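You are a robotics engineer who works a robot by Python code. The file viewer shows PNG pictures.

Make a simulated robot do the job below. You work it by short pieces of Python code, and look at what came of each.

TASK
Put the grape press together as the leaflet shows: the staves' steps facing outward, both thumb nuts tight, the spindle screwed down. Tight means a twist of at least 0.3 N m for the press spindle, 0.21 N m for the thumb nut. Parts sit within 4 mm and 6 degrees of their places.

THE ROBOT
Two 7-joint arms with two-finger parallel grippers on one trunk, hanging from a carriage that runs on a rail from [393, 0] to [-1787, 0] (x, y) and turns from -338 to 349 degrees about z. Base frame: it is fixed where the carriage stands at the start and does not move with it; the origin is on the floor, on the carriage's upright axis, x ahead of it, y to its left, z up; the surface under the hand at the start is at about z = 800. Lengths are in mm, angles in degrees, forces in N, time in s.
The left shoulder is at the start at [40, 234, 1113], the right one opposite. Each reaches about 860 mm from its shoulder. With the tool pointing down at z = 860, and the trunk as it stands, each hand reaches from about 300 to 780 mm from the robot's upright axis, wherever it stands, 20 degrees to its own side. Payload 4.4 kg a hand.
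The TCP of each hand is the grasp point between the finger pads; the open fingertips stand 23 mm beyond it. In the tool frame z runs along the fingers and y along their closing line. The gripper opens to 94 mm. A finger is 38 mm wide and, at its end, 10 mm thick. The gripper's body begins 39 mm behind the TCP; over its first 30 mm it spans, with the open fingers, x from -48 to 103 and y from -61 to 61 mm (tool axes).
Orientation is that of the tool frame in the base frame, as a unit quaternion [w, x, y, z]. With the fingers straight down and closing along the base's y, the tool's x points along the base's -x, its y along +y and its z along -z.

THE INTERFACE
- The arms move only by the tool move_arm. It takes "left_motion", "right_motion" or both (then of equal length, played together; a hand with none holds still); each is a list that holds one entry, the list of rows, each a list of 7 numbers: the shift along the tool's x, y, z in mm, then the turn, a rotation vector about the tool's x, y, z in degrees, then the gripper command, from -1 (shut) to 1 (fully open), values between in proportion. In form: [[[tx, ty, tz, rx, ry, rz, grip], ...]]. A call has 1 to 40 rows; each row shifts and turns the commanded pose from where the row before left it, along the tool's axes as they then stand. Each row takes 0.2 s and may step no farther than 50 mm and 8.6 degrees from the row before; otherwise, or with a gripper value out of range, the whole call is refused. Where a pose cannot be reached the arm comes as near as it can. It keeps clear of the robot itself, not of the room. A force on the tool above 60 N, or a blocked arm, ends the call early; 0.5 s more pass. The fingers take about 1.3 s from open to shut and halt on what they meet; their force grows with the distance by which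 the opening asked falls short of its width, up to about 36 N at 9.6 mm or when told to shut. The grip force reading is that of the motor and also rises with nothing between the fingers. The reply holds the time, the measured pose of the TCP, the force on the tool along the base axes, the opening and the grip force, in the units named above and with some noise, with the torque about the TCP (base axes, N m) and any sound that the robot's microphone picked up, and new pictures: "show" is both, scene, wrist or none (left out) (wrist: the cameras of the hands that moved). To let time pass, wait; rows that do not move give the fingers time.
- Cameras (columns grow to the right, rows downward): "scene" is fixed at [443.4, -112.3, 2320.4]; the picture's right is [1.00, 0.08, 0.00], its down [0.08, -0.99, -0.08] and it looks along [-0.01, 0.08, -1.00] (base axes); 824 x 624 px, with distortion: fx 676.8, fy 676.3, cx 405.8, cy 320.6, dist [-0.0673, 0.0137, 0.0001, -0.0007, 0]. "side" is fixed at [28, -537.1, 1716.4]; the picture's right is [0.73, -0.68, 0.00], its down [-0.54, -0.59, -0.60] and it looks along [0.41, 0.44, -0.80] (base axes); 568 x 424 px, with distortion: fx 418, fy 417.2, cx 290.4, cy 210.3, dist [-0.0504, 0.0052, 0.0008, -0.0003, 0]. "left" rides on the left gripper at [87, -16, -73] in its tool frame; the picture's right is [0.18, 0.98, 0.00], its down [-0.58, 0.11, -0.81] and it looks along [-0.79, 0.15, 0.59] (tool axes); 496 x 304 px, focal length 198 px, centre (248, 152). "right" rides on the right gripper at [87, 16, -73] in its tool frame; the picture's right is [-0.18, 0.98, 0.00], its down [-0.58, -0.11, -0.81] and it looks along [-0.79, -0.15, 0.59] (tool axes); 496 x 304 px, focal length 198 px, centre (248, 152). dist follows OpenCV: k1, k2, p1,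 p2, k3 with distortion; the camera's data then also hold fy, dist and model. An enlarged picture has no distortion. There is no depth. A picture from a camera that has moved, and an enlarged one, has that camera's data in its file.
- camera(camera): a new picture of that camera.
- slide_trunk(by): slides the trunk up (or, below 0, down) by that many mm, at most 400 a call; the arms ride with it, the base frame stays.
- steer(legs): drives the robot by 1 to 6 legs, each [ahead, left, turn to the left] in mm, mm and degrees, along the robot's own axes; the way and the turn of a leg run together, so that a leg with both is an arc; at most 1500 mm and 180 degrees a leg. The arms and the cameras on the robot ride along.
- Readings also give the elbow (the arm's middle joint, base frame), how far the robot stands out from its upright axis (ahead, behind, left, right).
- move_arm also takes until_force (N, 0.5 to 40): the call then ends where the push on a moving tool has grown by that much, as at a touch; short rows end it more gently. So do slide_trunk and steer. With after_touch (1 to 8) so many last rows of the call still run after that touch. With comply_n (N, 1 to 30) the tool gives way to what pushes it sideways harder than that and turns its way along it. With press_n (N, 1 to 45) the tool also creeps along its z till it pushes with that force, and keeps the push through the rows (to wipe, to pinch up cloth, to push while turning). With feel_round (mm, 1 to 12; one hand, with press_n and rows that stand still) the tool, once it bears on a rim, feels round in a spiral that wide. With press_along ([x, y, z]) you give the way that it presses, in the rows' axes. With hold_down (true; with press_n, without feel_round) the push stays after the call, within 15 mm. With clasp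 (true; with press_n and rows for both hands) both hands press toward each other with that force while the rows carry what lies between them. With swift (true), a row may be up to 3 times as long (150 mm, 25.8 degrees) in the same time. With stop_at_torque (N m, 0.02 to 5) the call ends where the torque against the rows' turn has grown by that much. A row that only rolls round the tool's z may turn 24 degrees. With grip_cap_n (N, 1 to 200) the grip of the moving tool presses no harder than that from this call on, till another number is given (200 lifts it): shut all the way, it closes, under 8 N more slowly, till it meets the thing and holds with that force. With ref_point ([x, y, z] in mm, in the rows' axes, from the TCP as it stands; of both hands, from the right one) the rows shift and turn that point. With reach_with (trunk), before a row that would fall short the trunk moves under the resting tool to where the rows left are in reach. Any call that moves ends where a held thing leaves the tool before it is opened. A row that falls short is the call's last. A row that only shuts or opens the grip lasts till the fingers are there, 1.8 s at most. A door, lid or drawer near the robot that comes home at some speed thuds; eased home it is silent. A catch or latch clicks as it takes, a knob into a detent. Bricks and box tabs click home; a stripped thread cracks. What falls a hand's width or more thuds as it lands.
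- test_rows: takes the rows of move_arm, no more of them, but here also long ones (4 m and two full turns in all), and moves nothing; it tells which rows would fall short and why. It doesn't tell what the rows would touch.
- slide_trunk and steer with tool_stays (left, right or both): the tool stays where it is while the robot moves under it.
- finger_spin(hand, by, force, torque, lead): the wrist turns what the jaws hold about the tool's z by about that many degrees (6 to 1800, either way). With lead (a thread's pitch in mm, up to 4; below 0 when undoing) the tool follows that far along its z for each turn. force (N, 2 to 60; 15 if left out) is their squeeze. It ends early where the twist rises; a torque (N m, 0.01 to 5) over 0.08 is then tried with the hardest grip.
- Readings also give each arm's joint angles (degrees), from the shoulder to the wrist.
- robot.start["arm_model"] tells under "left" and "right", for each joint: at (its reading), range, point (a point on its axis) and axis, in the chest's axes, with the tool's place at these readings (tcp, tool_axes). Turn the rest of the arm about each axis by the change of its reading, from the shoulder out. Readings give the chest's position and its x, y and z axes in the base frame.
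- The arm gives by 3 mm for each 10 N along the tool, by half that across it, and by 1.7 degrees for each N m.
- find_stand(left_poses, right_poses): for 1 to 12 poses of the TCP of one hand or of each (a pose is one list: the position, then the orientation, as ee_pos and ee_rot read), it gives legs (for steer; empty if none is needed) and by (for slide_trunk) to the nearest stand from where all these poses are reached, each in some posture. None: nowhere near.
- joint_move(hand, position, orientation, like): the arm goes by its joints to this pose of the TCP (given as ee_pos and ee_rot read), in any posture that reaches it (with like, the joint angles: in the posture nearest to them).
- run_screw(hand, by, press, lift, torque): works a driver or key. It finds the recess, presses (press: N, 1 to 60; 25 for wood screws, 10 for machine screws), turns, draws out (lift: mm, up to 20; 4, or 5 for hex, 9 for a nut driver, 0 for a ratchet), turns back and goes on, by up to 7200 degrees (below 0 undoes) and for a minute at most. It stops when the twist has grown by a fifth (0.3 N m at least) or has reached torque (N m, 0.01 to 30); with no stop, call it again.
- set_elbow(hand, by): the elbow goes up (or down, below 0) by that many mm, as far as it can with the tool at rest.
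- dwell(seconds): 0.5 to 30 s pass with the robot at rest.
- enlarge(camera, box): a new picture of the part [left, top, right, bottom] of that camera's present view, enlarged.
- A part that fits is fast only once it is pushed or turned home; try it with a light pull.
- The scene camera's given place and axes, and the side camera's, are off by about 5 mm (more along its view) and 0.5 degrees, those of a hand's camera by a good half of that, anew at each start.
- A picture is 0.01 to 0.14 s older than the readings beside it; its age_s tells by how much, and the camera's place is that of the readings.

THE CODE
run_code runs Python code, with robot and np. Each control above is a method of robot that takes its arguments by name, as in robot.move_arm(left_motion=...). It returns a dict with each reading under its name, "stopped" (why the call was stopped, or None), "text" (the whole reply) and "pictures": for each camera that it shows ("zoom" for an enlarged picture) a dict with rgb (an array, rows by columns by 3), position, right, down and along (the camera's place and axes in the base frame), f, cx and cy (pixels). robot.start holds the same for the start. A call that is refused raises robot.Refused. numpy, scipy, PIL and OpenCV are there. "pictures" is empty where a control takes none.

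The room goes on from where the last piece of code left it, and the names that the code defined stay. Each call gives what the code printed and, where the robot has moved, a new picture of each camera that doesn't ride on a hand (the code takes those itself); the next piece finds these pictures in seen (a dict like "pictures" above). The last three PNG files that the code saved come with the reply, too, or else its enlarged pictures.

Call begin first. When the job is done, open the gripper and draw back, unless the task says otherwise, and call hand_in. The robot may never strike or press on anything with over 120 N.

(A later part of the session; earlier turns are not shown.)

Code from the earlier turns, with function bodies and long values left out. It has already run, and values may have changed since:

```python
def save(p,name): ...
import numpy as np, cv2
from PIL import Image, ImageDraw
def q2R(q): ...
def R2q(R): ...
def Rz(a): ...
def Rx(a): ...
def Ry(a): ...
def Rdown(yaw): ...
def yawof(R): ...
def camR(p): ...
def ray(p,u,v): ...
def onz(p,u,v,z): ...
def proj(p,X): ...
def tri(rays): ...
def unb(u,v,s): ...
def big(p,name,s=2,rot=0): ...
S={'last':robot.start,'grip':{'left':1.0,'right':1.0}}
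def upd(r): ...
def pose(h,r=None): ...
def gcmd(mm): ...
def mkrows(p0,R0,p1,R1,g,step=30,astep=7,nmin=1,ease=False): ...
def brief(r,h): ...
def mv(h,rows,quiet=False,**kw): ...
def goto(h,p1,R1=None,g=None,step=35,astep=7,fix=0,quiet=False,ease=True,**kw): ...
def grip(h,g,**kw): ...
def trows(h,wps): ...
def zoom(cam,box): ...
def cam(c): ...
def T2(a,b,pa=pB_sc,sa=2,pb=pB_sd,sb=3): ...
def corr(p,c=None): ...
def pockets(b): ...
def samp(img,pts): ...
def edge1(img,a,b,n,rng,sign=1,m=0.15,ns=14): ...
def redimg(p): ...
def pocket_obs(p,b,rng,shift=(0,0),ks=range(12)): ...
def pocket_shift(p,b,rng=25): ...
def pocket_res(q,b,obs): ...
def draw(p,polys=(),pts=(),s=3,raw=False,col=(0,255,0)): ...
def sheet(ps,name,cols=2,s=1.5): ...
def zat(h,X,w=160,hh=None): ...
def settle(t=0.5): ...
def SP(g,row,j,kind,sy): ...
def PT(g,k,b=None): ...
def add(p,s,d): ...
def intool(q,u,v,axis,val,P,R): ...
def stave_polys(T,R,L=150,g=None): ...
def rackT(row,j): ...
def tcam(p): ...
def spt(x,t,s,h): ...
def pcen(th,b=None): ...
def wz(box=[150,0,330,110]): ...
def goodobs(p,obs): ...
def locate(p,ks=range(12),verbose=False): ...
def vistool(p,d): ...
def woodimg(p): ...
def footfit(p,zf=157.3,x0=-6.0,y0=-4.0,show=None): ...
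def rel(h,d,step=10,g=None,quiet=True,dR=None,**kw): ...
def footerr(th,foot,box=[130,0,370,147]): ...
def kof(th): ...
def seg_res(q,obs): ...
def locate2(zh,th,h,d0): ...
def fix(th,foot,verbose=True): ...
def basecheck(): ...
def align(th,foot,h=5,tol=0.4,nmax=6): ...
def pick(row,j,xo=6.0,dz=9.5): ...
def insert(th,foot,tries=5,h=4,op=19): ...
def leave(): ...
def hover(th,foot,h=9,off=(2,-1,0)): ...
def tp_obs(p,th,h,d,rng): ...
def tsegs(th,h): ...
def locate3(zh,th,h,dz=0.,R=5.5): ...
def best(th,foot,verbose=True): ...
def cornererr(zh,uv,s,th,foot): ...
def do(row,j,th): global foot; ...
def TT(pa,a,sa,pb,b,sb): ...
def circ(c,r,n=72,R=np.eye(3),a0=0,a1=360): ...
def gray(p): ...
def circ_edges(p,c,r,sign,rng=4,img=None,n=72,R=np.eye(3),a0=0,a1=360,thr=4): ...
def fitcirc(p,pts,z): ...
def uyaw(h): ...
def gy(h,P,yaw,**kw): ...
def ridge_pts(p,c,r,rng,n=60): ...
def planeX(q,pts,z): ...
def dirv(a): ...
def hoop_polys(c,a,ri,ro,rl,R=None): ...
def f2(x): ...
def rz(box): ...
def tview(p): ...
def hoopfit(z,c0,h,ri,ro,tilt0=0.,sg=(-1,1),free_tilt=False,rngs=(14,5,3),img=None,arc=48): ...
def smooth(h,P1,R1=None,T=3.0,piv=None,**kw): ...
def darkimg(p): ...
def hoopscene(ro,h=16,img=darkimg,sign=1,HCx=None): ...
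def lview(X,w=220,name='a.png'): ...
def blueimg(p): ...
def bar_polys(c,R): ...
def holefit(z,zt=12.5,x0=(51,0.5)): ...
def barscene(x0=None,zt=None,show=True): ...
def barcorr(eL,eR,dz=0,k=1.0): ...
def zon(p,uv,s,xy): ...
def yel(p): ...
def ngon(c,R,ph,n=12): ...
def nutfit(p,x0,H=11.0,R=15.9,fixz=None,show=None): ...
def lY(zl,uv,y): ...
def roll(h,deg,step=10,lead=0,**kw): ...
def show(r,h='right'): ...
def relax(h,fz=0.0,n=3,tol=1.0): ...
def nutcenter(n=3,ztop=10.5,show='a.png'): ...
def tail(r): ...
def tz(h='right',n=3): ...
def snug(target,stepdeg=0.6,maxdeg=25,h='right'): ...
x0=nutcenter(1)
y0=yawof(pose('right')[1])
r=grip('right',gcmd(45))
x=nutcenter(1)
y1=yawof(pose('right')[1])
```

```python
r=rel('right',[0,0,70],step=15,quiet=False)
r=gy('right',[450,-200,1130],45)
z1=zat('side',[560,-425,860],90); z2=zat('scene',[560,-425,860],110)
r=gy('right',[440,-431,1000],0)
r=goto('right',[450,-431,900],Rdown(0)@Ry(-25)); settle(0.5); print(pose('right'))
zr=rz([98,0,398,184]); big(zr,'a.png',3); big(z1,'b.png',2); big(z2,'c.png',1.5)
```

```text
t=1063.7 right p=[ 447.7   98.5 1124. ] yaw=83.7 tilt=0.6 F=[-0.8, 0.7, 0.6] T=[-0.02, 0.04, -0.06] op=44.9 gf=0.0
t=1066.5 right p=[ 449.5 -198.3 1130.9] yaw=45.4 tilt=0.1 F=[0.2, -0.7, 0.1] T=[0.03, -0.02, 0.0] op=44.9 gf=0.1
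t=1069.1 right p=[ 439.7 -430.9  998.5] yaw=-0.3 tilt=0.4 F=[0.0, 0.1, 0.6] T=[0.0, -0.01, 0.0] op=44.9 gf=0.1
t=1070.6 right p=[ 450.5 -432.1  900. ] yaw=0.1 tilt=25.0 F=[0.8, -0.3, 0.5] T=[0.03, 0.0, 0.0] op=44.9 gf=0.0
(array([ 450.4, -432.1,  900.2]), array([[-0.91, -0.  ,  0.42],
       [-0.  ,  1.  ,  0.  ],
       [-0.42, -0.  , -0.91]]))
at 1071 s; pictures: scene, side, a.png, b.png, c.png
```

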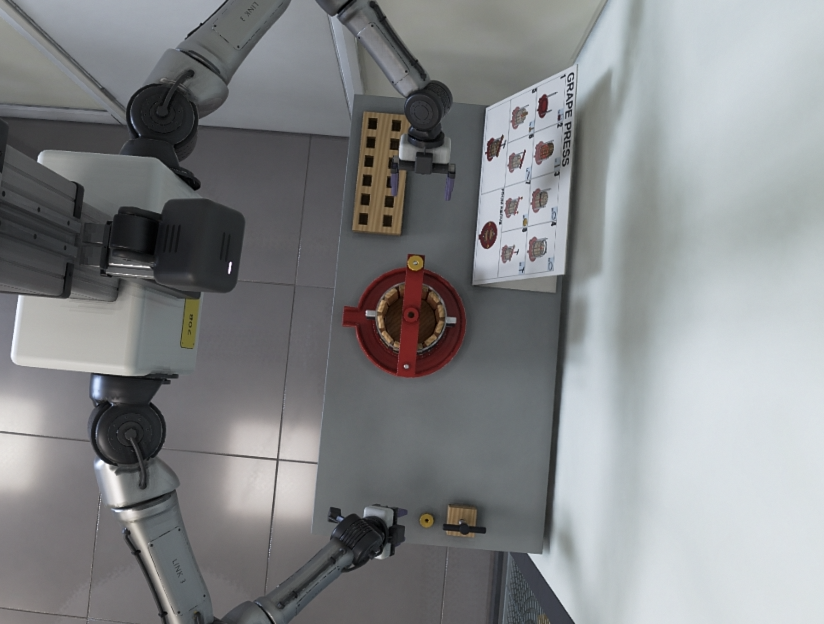

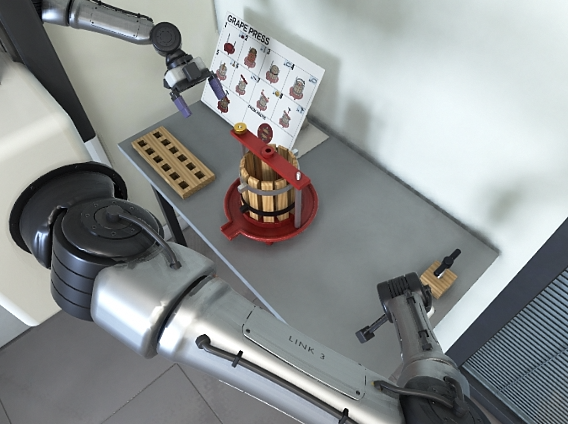

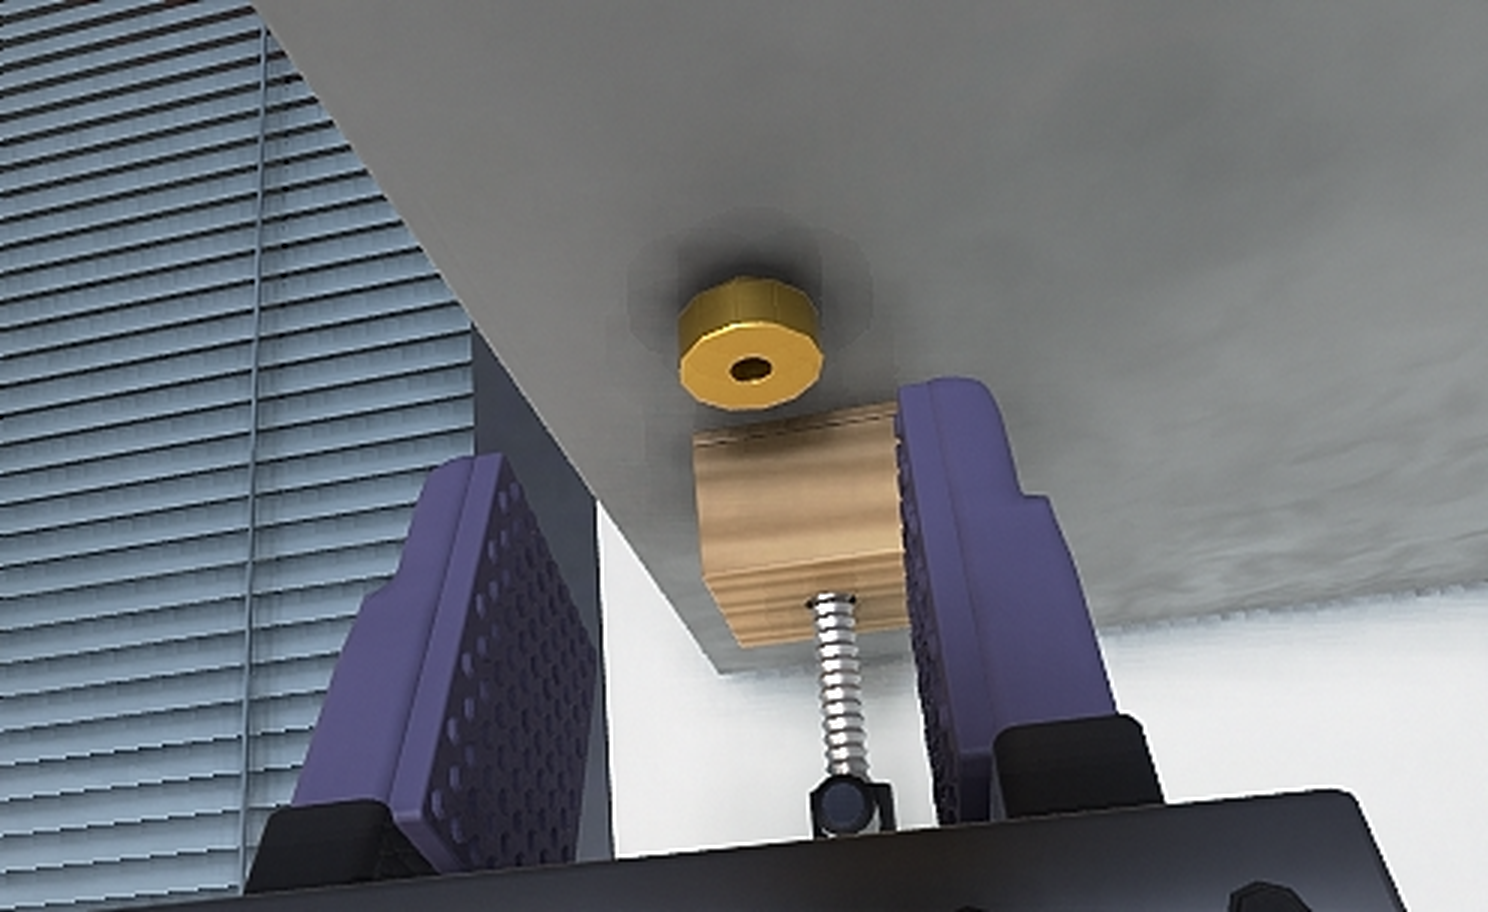

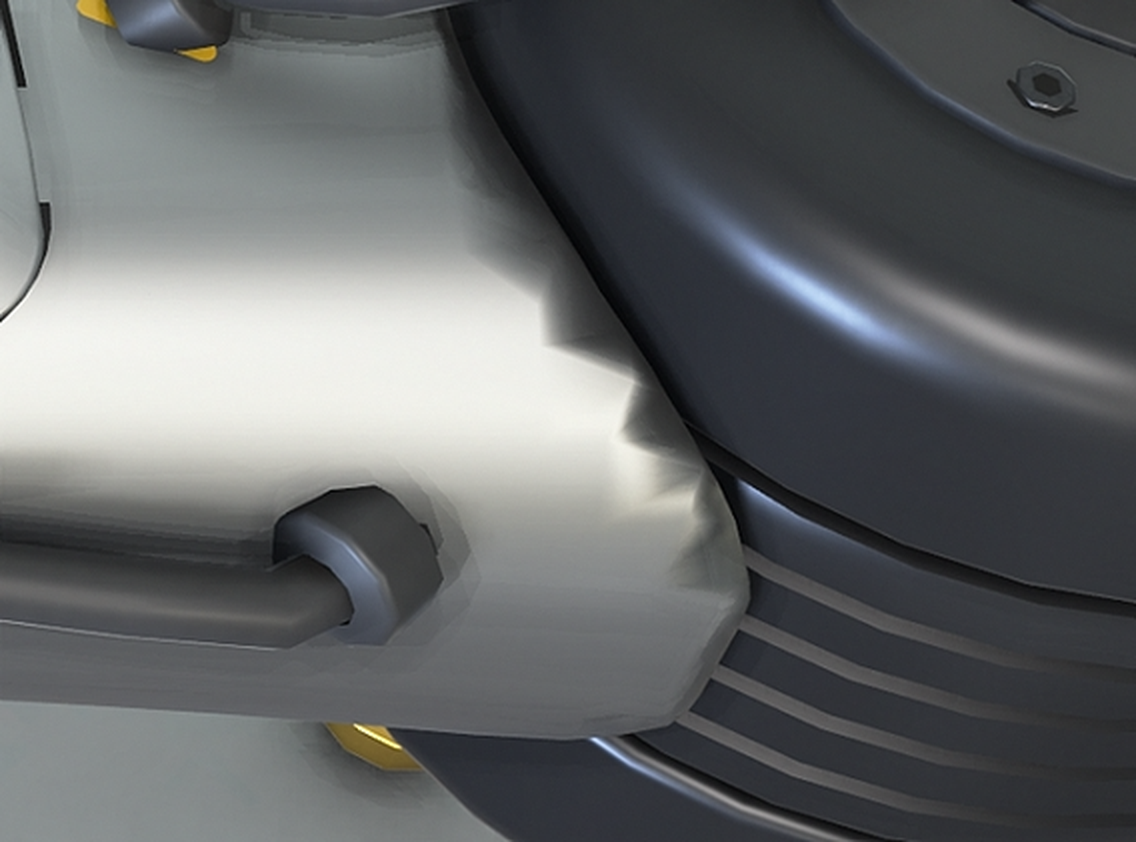

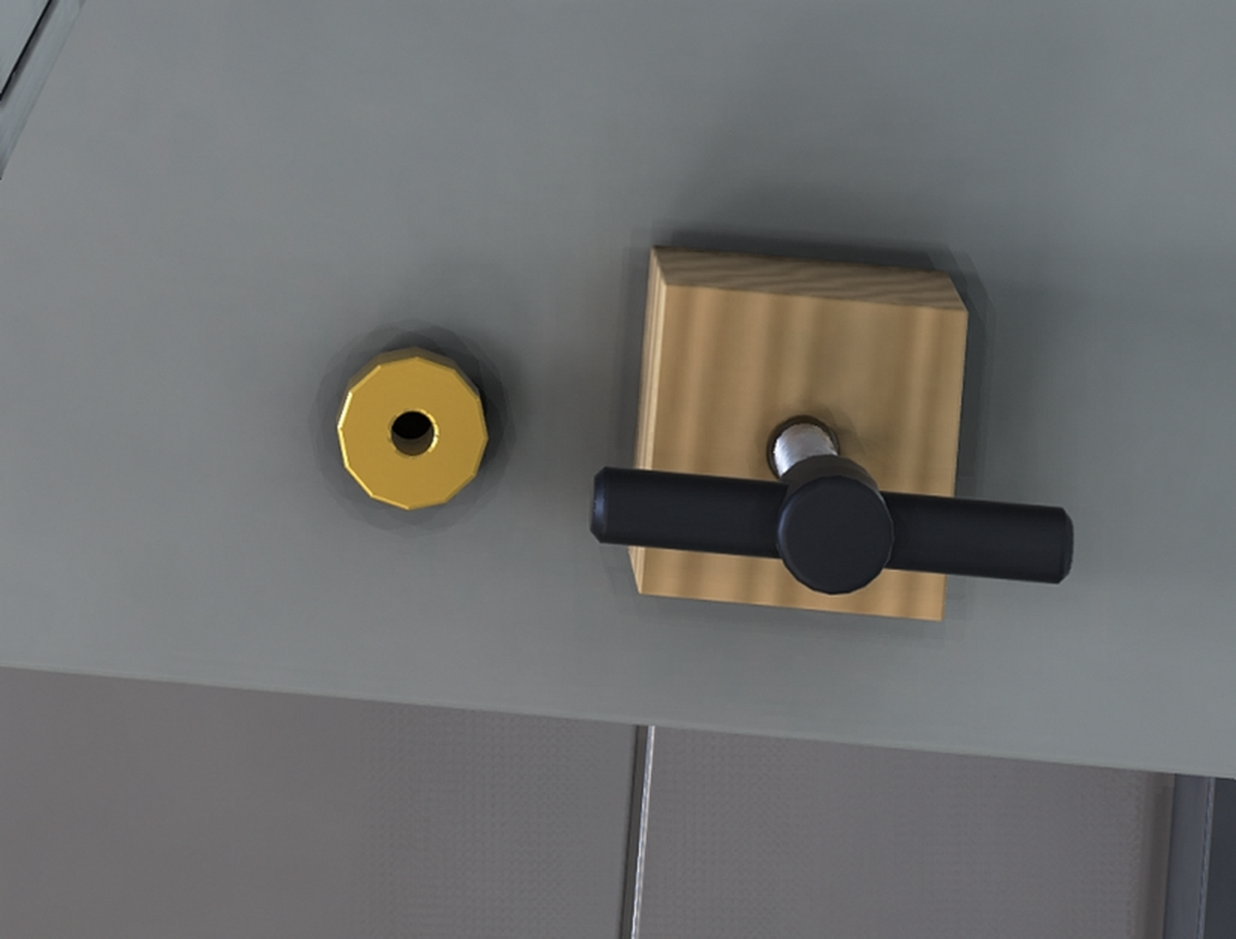

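```python
print('nut',TT(zr,(751,369),3,z2,(413,433),1.5))
print('handle end',TT(zr,(843,806),3,z2,(595,504),1.5))
print('hole',TT(zr,(831,600),3,z2,(803,452),1.5))
q=corr(z2)
for z in (899,902): print([onz(q,*unb(u,v,1.5),z).round(1) for u,v in [(595,504),(1070,545),(700,472),(697,550),(777,530),(893,540)]])
X=np.array([onz(q,*unb(u,v,1.5),816.4) for u,v in [(416,357),(453,371),(480,400),(487,439),(474,476),(446,501),(408,510),(373,495),(346,466),(338,427),(350,391),(379,365)]]); c=X.mean(0); print(c,np.round(np.degrees(np.arctan2((X-c)[:,1],(X-c)[:,0]))%30,0))
zt=zat('right',[596,-422,865],60); Image.fromarray(zt['rgb']).rotate(180).resize((1488,912),Image.LANCZOS).save('a.png')
```

```text
nut (array([ 522.04, -430.91,  816.72]), 0.0)
handle end (array([ 552.6 , -422.78,  904.42]), 0.2)
hole (array([ 596.97, -422.82,  841.22]), 0.1)
[array([ 553. , -423.7,  899. ]), array([ 642.4, -423.4,  899. ]), array([ 572.1, -416.2,  899. ]), array([ 572.8, -430.5,  899. ]), array([ 587.4, -425.5,  899. ]), array([ 609.2, -425.4,  899. ])]
[array([ 552.8, -423.1,  902. ]), array([ 642. , -422.8,  902. ]), array([ 571.9, -415.5,  902. ]), array([ 572.5, -429.8,  902. ]), array([ 587.1, -424.9,  902. ]), array([ 608.9, -424.8,  902. ])]
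[ 521.95 -431.01  816.4 ] [2. 1. 1. 1. 1. 2. 1. 2. 1. 0. 2. 2.]
at 1071 s; pictures: a.png
```

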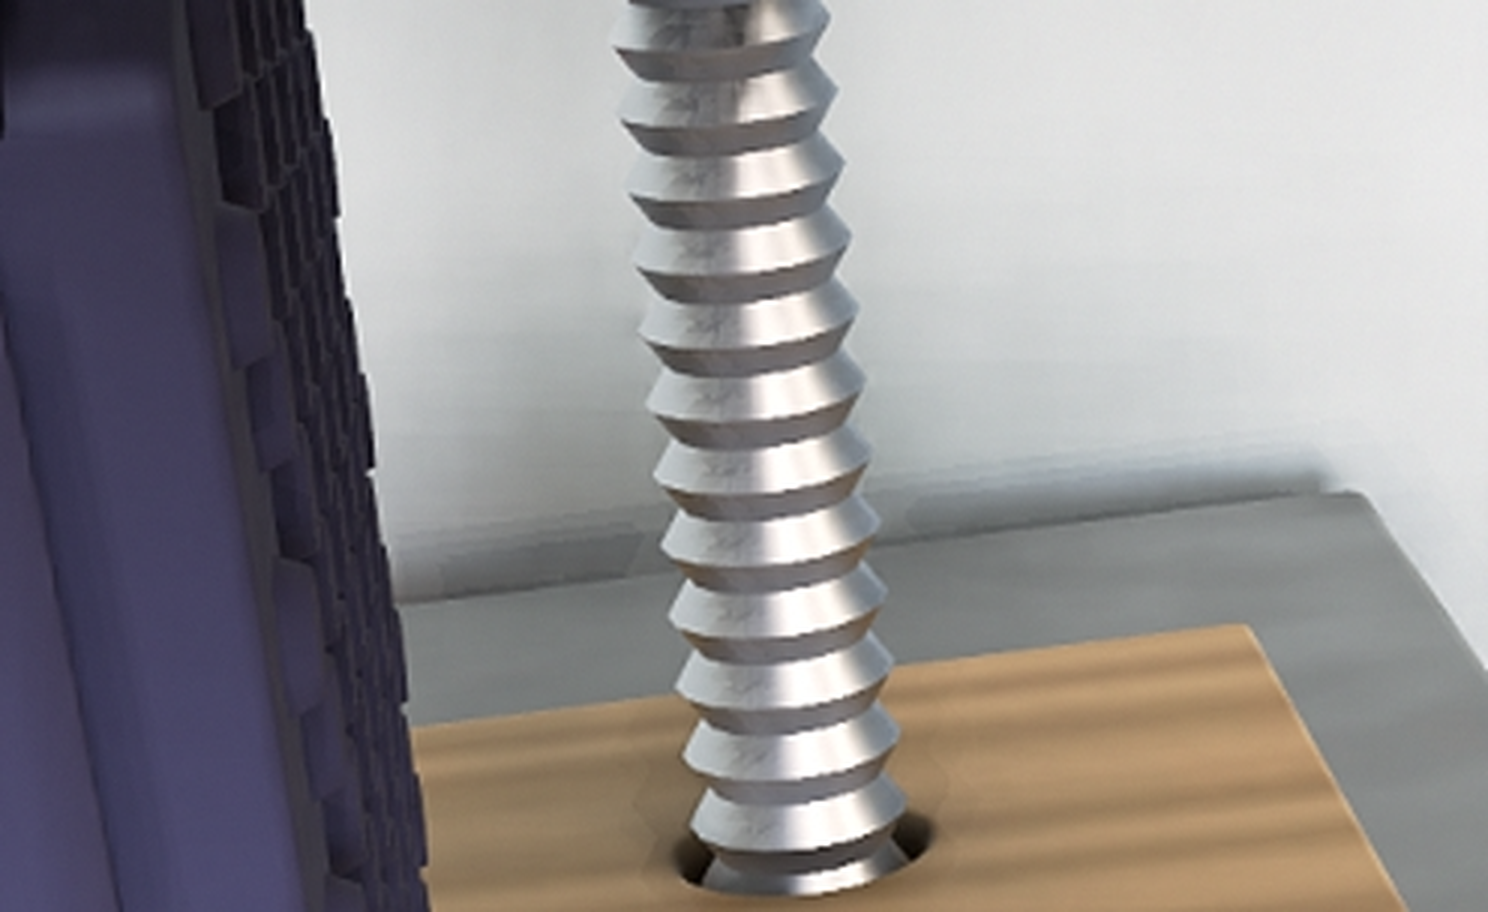

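```python
R2=Rdown(16.3)@Ry(-25); u=np.array([np.cos(np.radians(16.3)),np.sin(np.radians(16.3)),0]); G=np.array([522,-431,831.5])-5*u
print(R2)
r=goto('right',G-R2[:,2]*50,R2,g=gcmd(50))
r=goto('right',G-R2[:,2]*4,R2,step=5,until_force=2.5); settle(0.5)
zr=rz([98,0,398,184]); big(zr,'a.png',3)
z2=zat('scene',[540,-425,860],110); big(z2,'c.png',1.5)
```

```text
[[-0.87 -0.28  0.41]
 [-0.25  0.96  0.12]
 [-0.42  0.   -0.91]]
t=1072.6 right p=[ 497.7 -436.3  877.9] yaw=16.4 tilt=25.2 F=[-0.5, 0.3, -0.2] T=[0.01, 0.0, -0.02] op=50.0 gf=0.0
t=1075.3 right p=[ 515.3 -434.9  835.1] yaw=16.3 tilt=25.3 F=[0.2, -1.3, 0.3] T=[-0.01, -0.01, -0.03] op=50.0 gf=0.1
at 1076 s; pictures: scene, side, a.png, c.png
```

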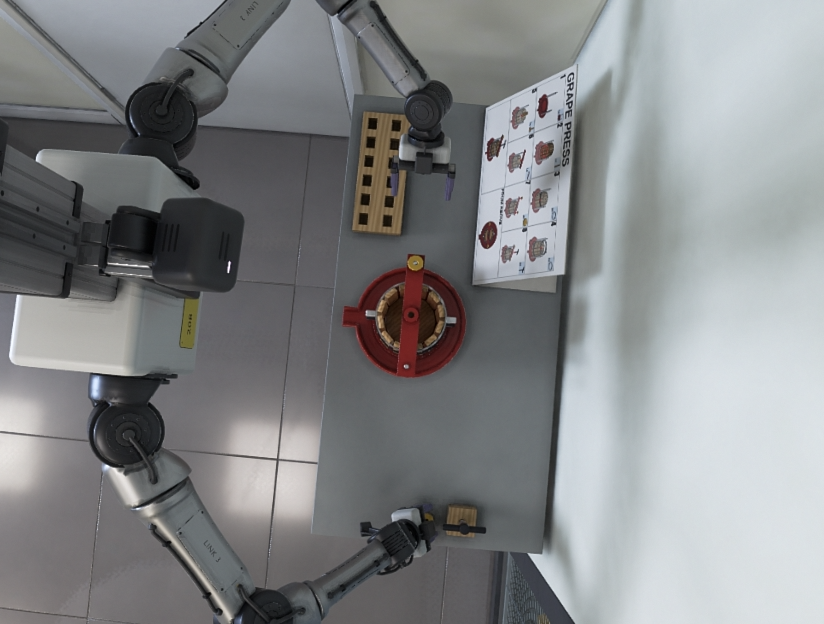

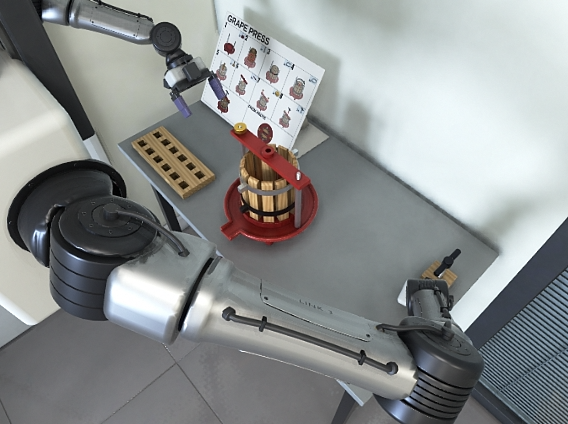

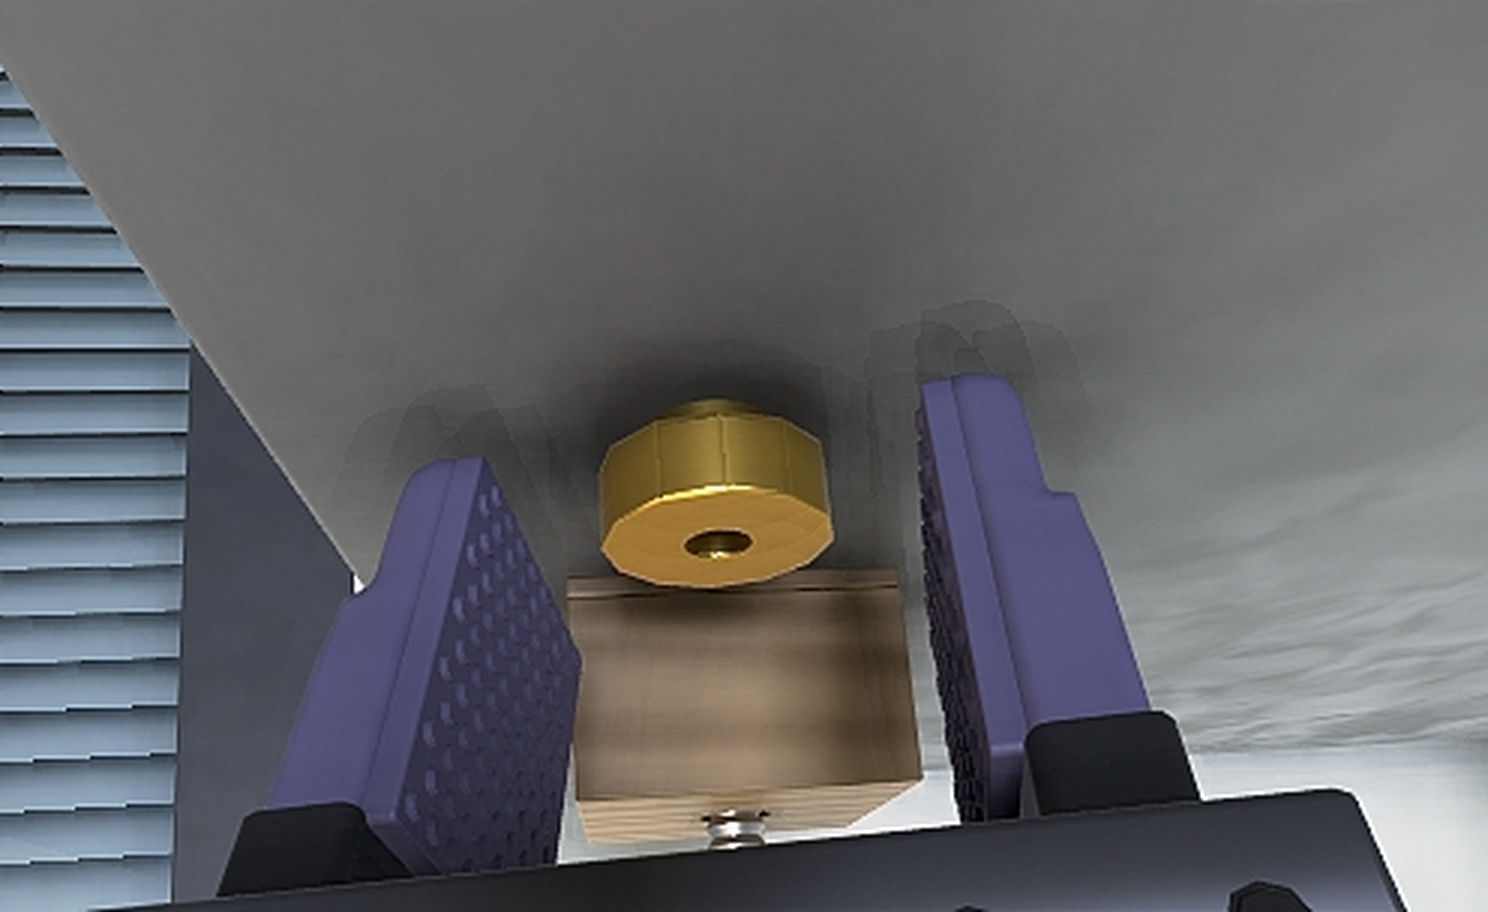

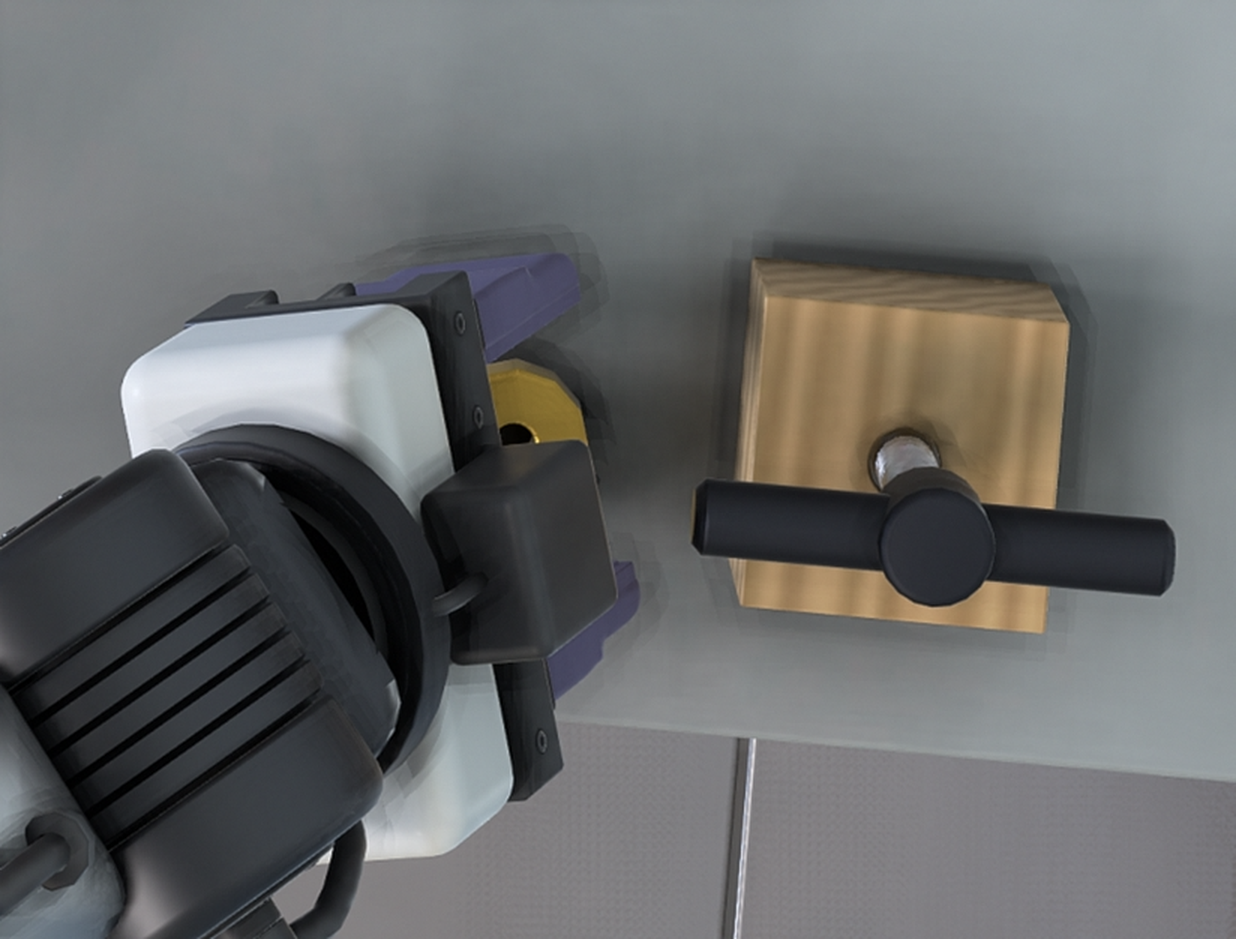

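```python
print(onz(corr(zr),*unb(718,544,3),816.4), zr['tool'][1].T@(onz(corr(zr),*unb(718,544,3),816.4)-zr['tool'][0]))
r=rel('right',R2[:,2]*4+2.5*u,step=1.5,until_force=2.0,quiet=False)
r=grip('right',-1.0)
if 25<r['right_opening']<31:
    r=rel('right',-R2[:,2]*14,step=4,quiet=False); settle(0.5)
    zr=rz([98,0,398,184]); big(zr,'a.png',3)
```

```text
[ 519.14 -432.64  816.4 ] [ 4.11  1.19 18.85]
t=1076.9 right p=[ 519.1 -433.6  830.9] yaw=16.3 tilt=25.3 F=[-0.4, -0.6, -0.2] T=[0.01, 0.01, 0.0] op=50.0 gf=0.1
t=1078.1 right p=[ 519.  -433.6  830.9] yaw=16.3 tilt=25.3 F=[-0.7, -0.2, 0.8] T=[0.04, 0.0, 0.01] op=27.8 gf=36.4
t=1079.3 right p=[ 513.3 -436.8  845.2] yaw=16.3 tilt=25.3 F=[0.6, -0.1, -0.3] T=[-0.04, 0.01, -0.04] op=27.8 gf=35.4
at 1080 s; pictures: scene, side, a.png
```

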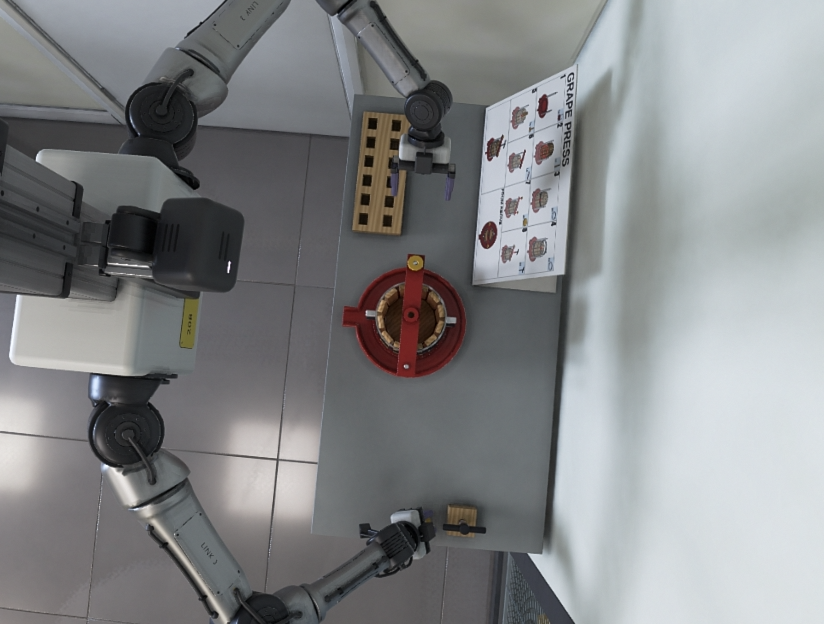

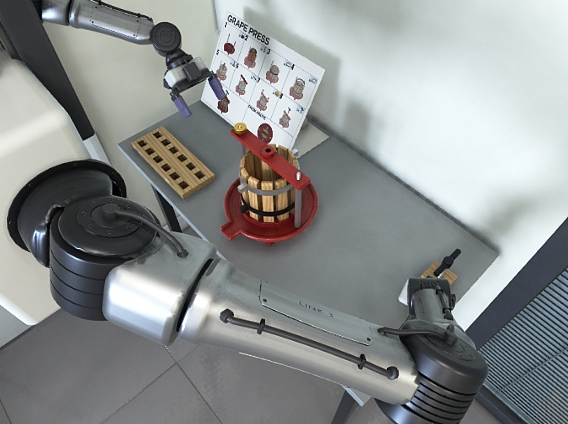

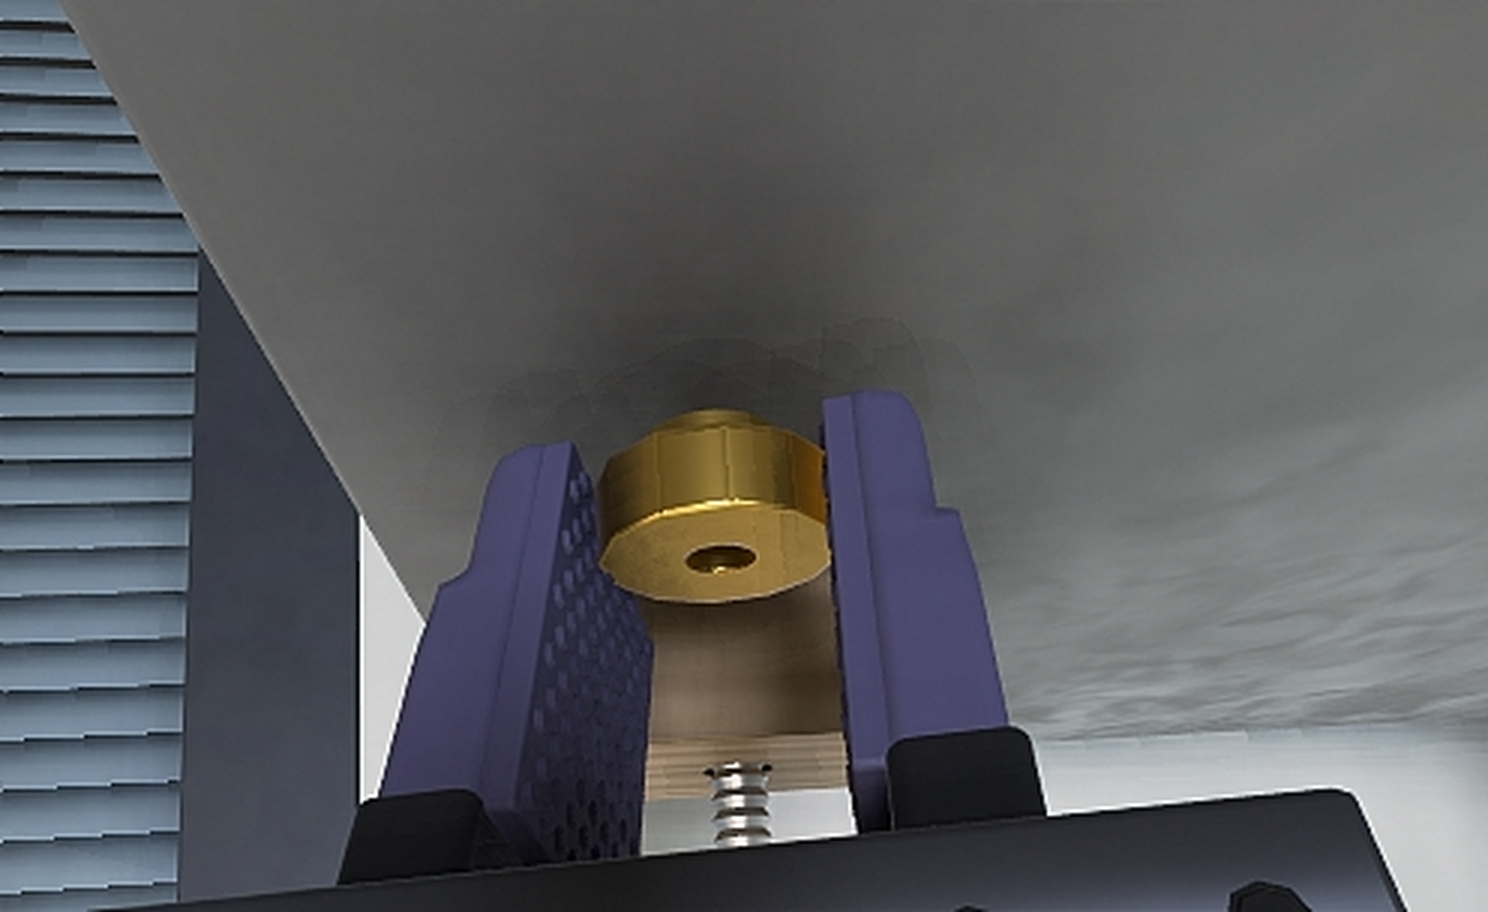

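```python
r=goto('right',[455,-420,847],R2,step=20)
r=goto('right',[450,-360,840],R2,step=20)
r=rel('right',[0,0,-13],step=1.5,until_force=2.0,quiet=False); P=pose('right')[0]
r=grip('right',gcmd(48))
r=rel('right',[0,0,14],step=7)
r=goto('right',[P[0]+1,P[1]+0.3,845],16.3)
r=goto('right',[P[0]+1,P[1]+0.3,829],16.3,step=4,until_force=2.5); settle(0.5)
x=nutcenter(4,ztop=10.5)
```

```text
t=1081.4 right p=[ 455.6 -418.   845.9] yaw=16.2 tilt=24.7 F=[-1.0, 0.5, -1.2] T=[-0.02, 0.01, -0.01] op=27.8 gf=36.5
t=1082.9 right p=[ 449.  -361.6  840.5] yaw=16.2 tilt=24.7 F=[-0.2, 0.2, -1.2] T=[-0.02, 0.02, -0.01] op=27.8 gf=36.1
t=1085.1 right p=[ 448.7 -361.2  830.5] yaw=16.2 tilt=24.7 F=[-0.8, 0.2, 0.3] T=[0.0, -0.02, 0.0] op=27.7 gf=35.7 STOP:stopped in row 9 (right hand): the force on the tool changed by as much as was asked; the commanded pose now lies on the row's line, as far along as the tool got
t=1085.8 right p=[ 448.7 -361.2  830.5] yaw=16.2 tilt=24.7 F=[-0.1, -0.3, 0.8] T=[0.04, -0.01, 0.01] op=47.9 gf=0.1
t=1088.2 right p=[ 449.4 -359.5  844.6] yaw=16.3 tilt=0.5 F=[-0.2, -0.8, 1.0] T=[-0.02, -0.03, -0.03] op=47.9 gf=0.2
t=1089.8 right p=[ 450.  -360.2  828.8] yaw=16.2 tilt=0.2 F=[0.7, -0.1, 0.6] T=[-0.02, -0.02, 0.0] op=47.9 gf=0.1
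nut in tool [-2.64  0.45 13.   14.89] 0.38
nut in tool [-0.29  1.26 10.52 14.31] 0.38
nut in tool [ 0.    0.23 10.4  15.09] 0.42
nut in tool [-0.41  1.27 10.49 44.55] 0.41
at 1093 s; pictures: scene, side, a.png
```

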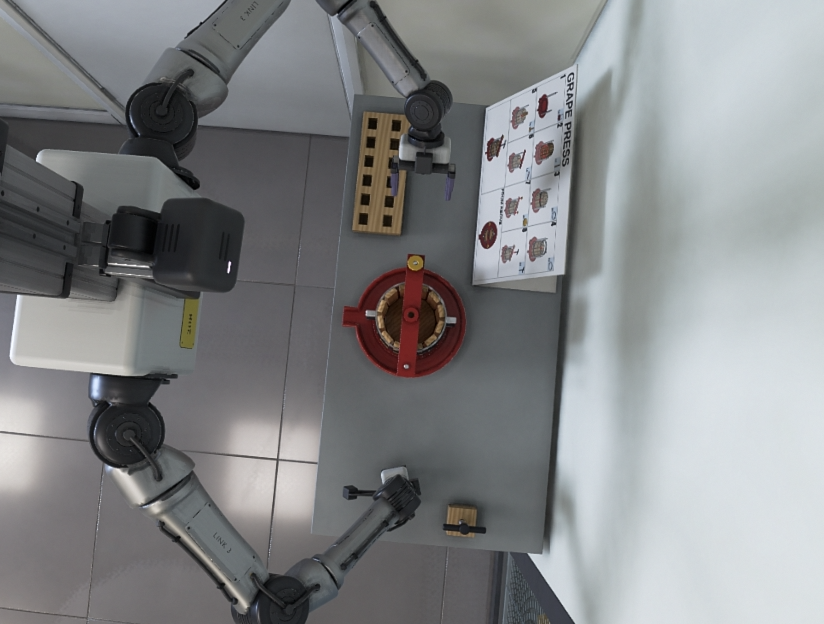

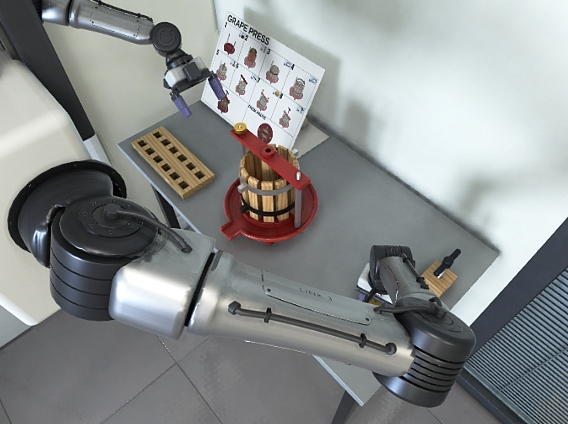

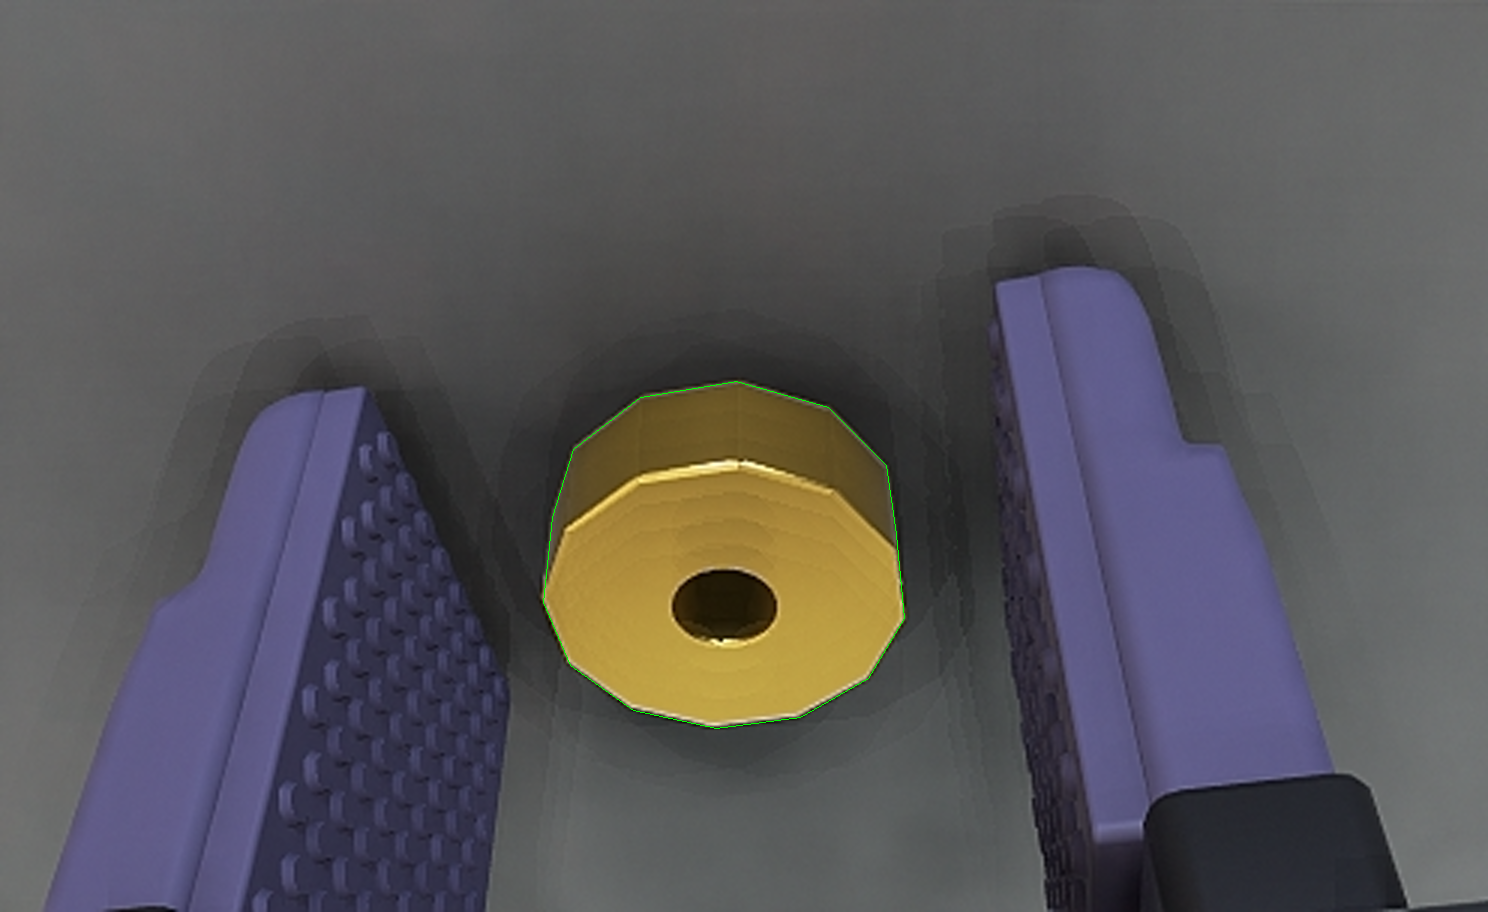

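```python
r=grip('right',-1.0)
r=rel('right',[0,0,40],step=8,quiet=False); settle(0.5)
zr=rz([148,40,348,162]); xn,e=nutfit(zr,[0,0.8,10.5,15],H=10.3,R=15.0,fixz=10.5); print(xn,e)
r=goto('right',[450,-330,1120],16)
r=gy('right',[447,-200,1130],100)
r=gy('right',[447,-98.4,1125],180)
r=goto('right',[447,-98.4,1093],180,step=10)
r=goto('left',[360,260,1050],Rdown(-90)@Ry(-45))
r=goto('left',[350,170,1045],Rdown(-75)@Ry(-45)); settle(0.5)
print(S['last']['right_joint angles'],S['last']['right_elbow'])
zr=rz([148,20,348,142]); big(zr,'a.png',3)
zl=lview([447,-98.4,1050],70,'b.png')
```

```text
t=1094.3 right p=[ 450.6 -360.3  826.4] yaw=16.3 tilt=0.2 F=[0.5, 0.1, 0.9] T=[-0.01, 0.02, -0.04] op=27.9 gf=35.5
t=1095.7 right p=[ 450.9 -359.8  867. ] yaw=16.2 tilt=0.1 F=[-0.3, 0.3, -0.1] T=[0.01, 0.0, 0.04] op=27.9 gf=35.7
[-0.33  0.81 10.5  15.75] 0.59
t=1098.6 right p=[ 452.8 -331.5 1119.7] yaw=16.2 tilt=0.4 F=[0.7, 0.5, 0.3] T=[-0.02, 0.02, 0.04] op=27.9 gf=36.1
t=1101.9 right p=[ 447.3 -199.5 1132.1] yaw=99.7 tilt=0.5 F=[0.4, 0.1, -0.6] T=[0.01, 0.03, 0.0] op=27.9 gf=36.6
t=1105.1 right p=[ 447.3  -98.  1124.7] yaw=180.0 tilt=0.1 F=[-0.7, 0.6, -0.9] T=[0.0, -0.01, -0.03] op=27.9 gf=36.0
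t=1106.6 right p=[ 447.3  -97.6 1091.4] yaw=179.8 tilt=0.2 F=[0.1, -0.4, -0.3] T=[-0.01, -0.01, -0.02] op=27.9 gf=36.2
t=1108.0 left p=[ 358.1  260.7 1050.2] yaw=-90.1 tilt=44.7 F=[0.4, -0.3, 0.3] T=[0.04, 0.0, 0.02] op=94.0 gf=0.1
t=1109.5 left p=[ 352.2  170.  1044.3] yaw=-75.0 tilt=45.3 F=[0.1, -0.3, -0.7] T=[0.01, 0.03, 0.0] op=94.0 gf=0.1
[88.3, 32.6, -101.0, 113.9, 83.8, -79.8, -97.9] [370.7, -409.4, 1313.2]
at 1110 s; pictures: scene, side, a.png, b.png
```

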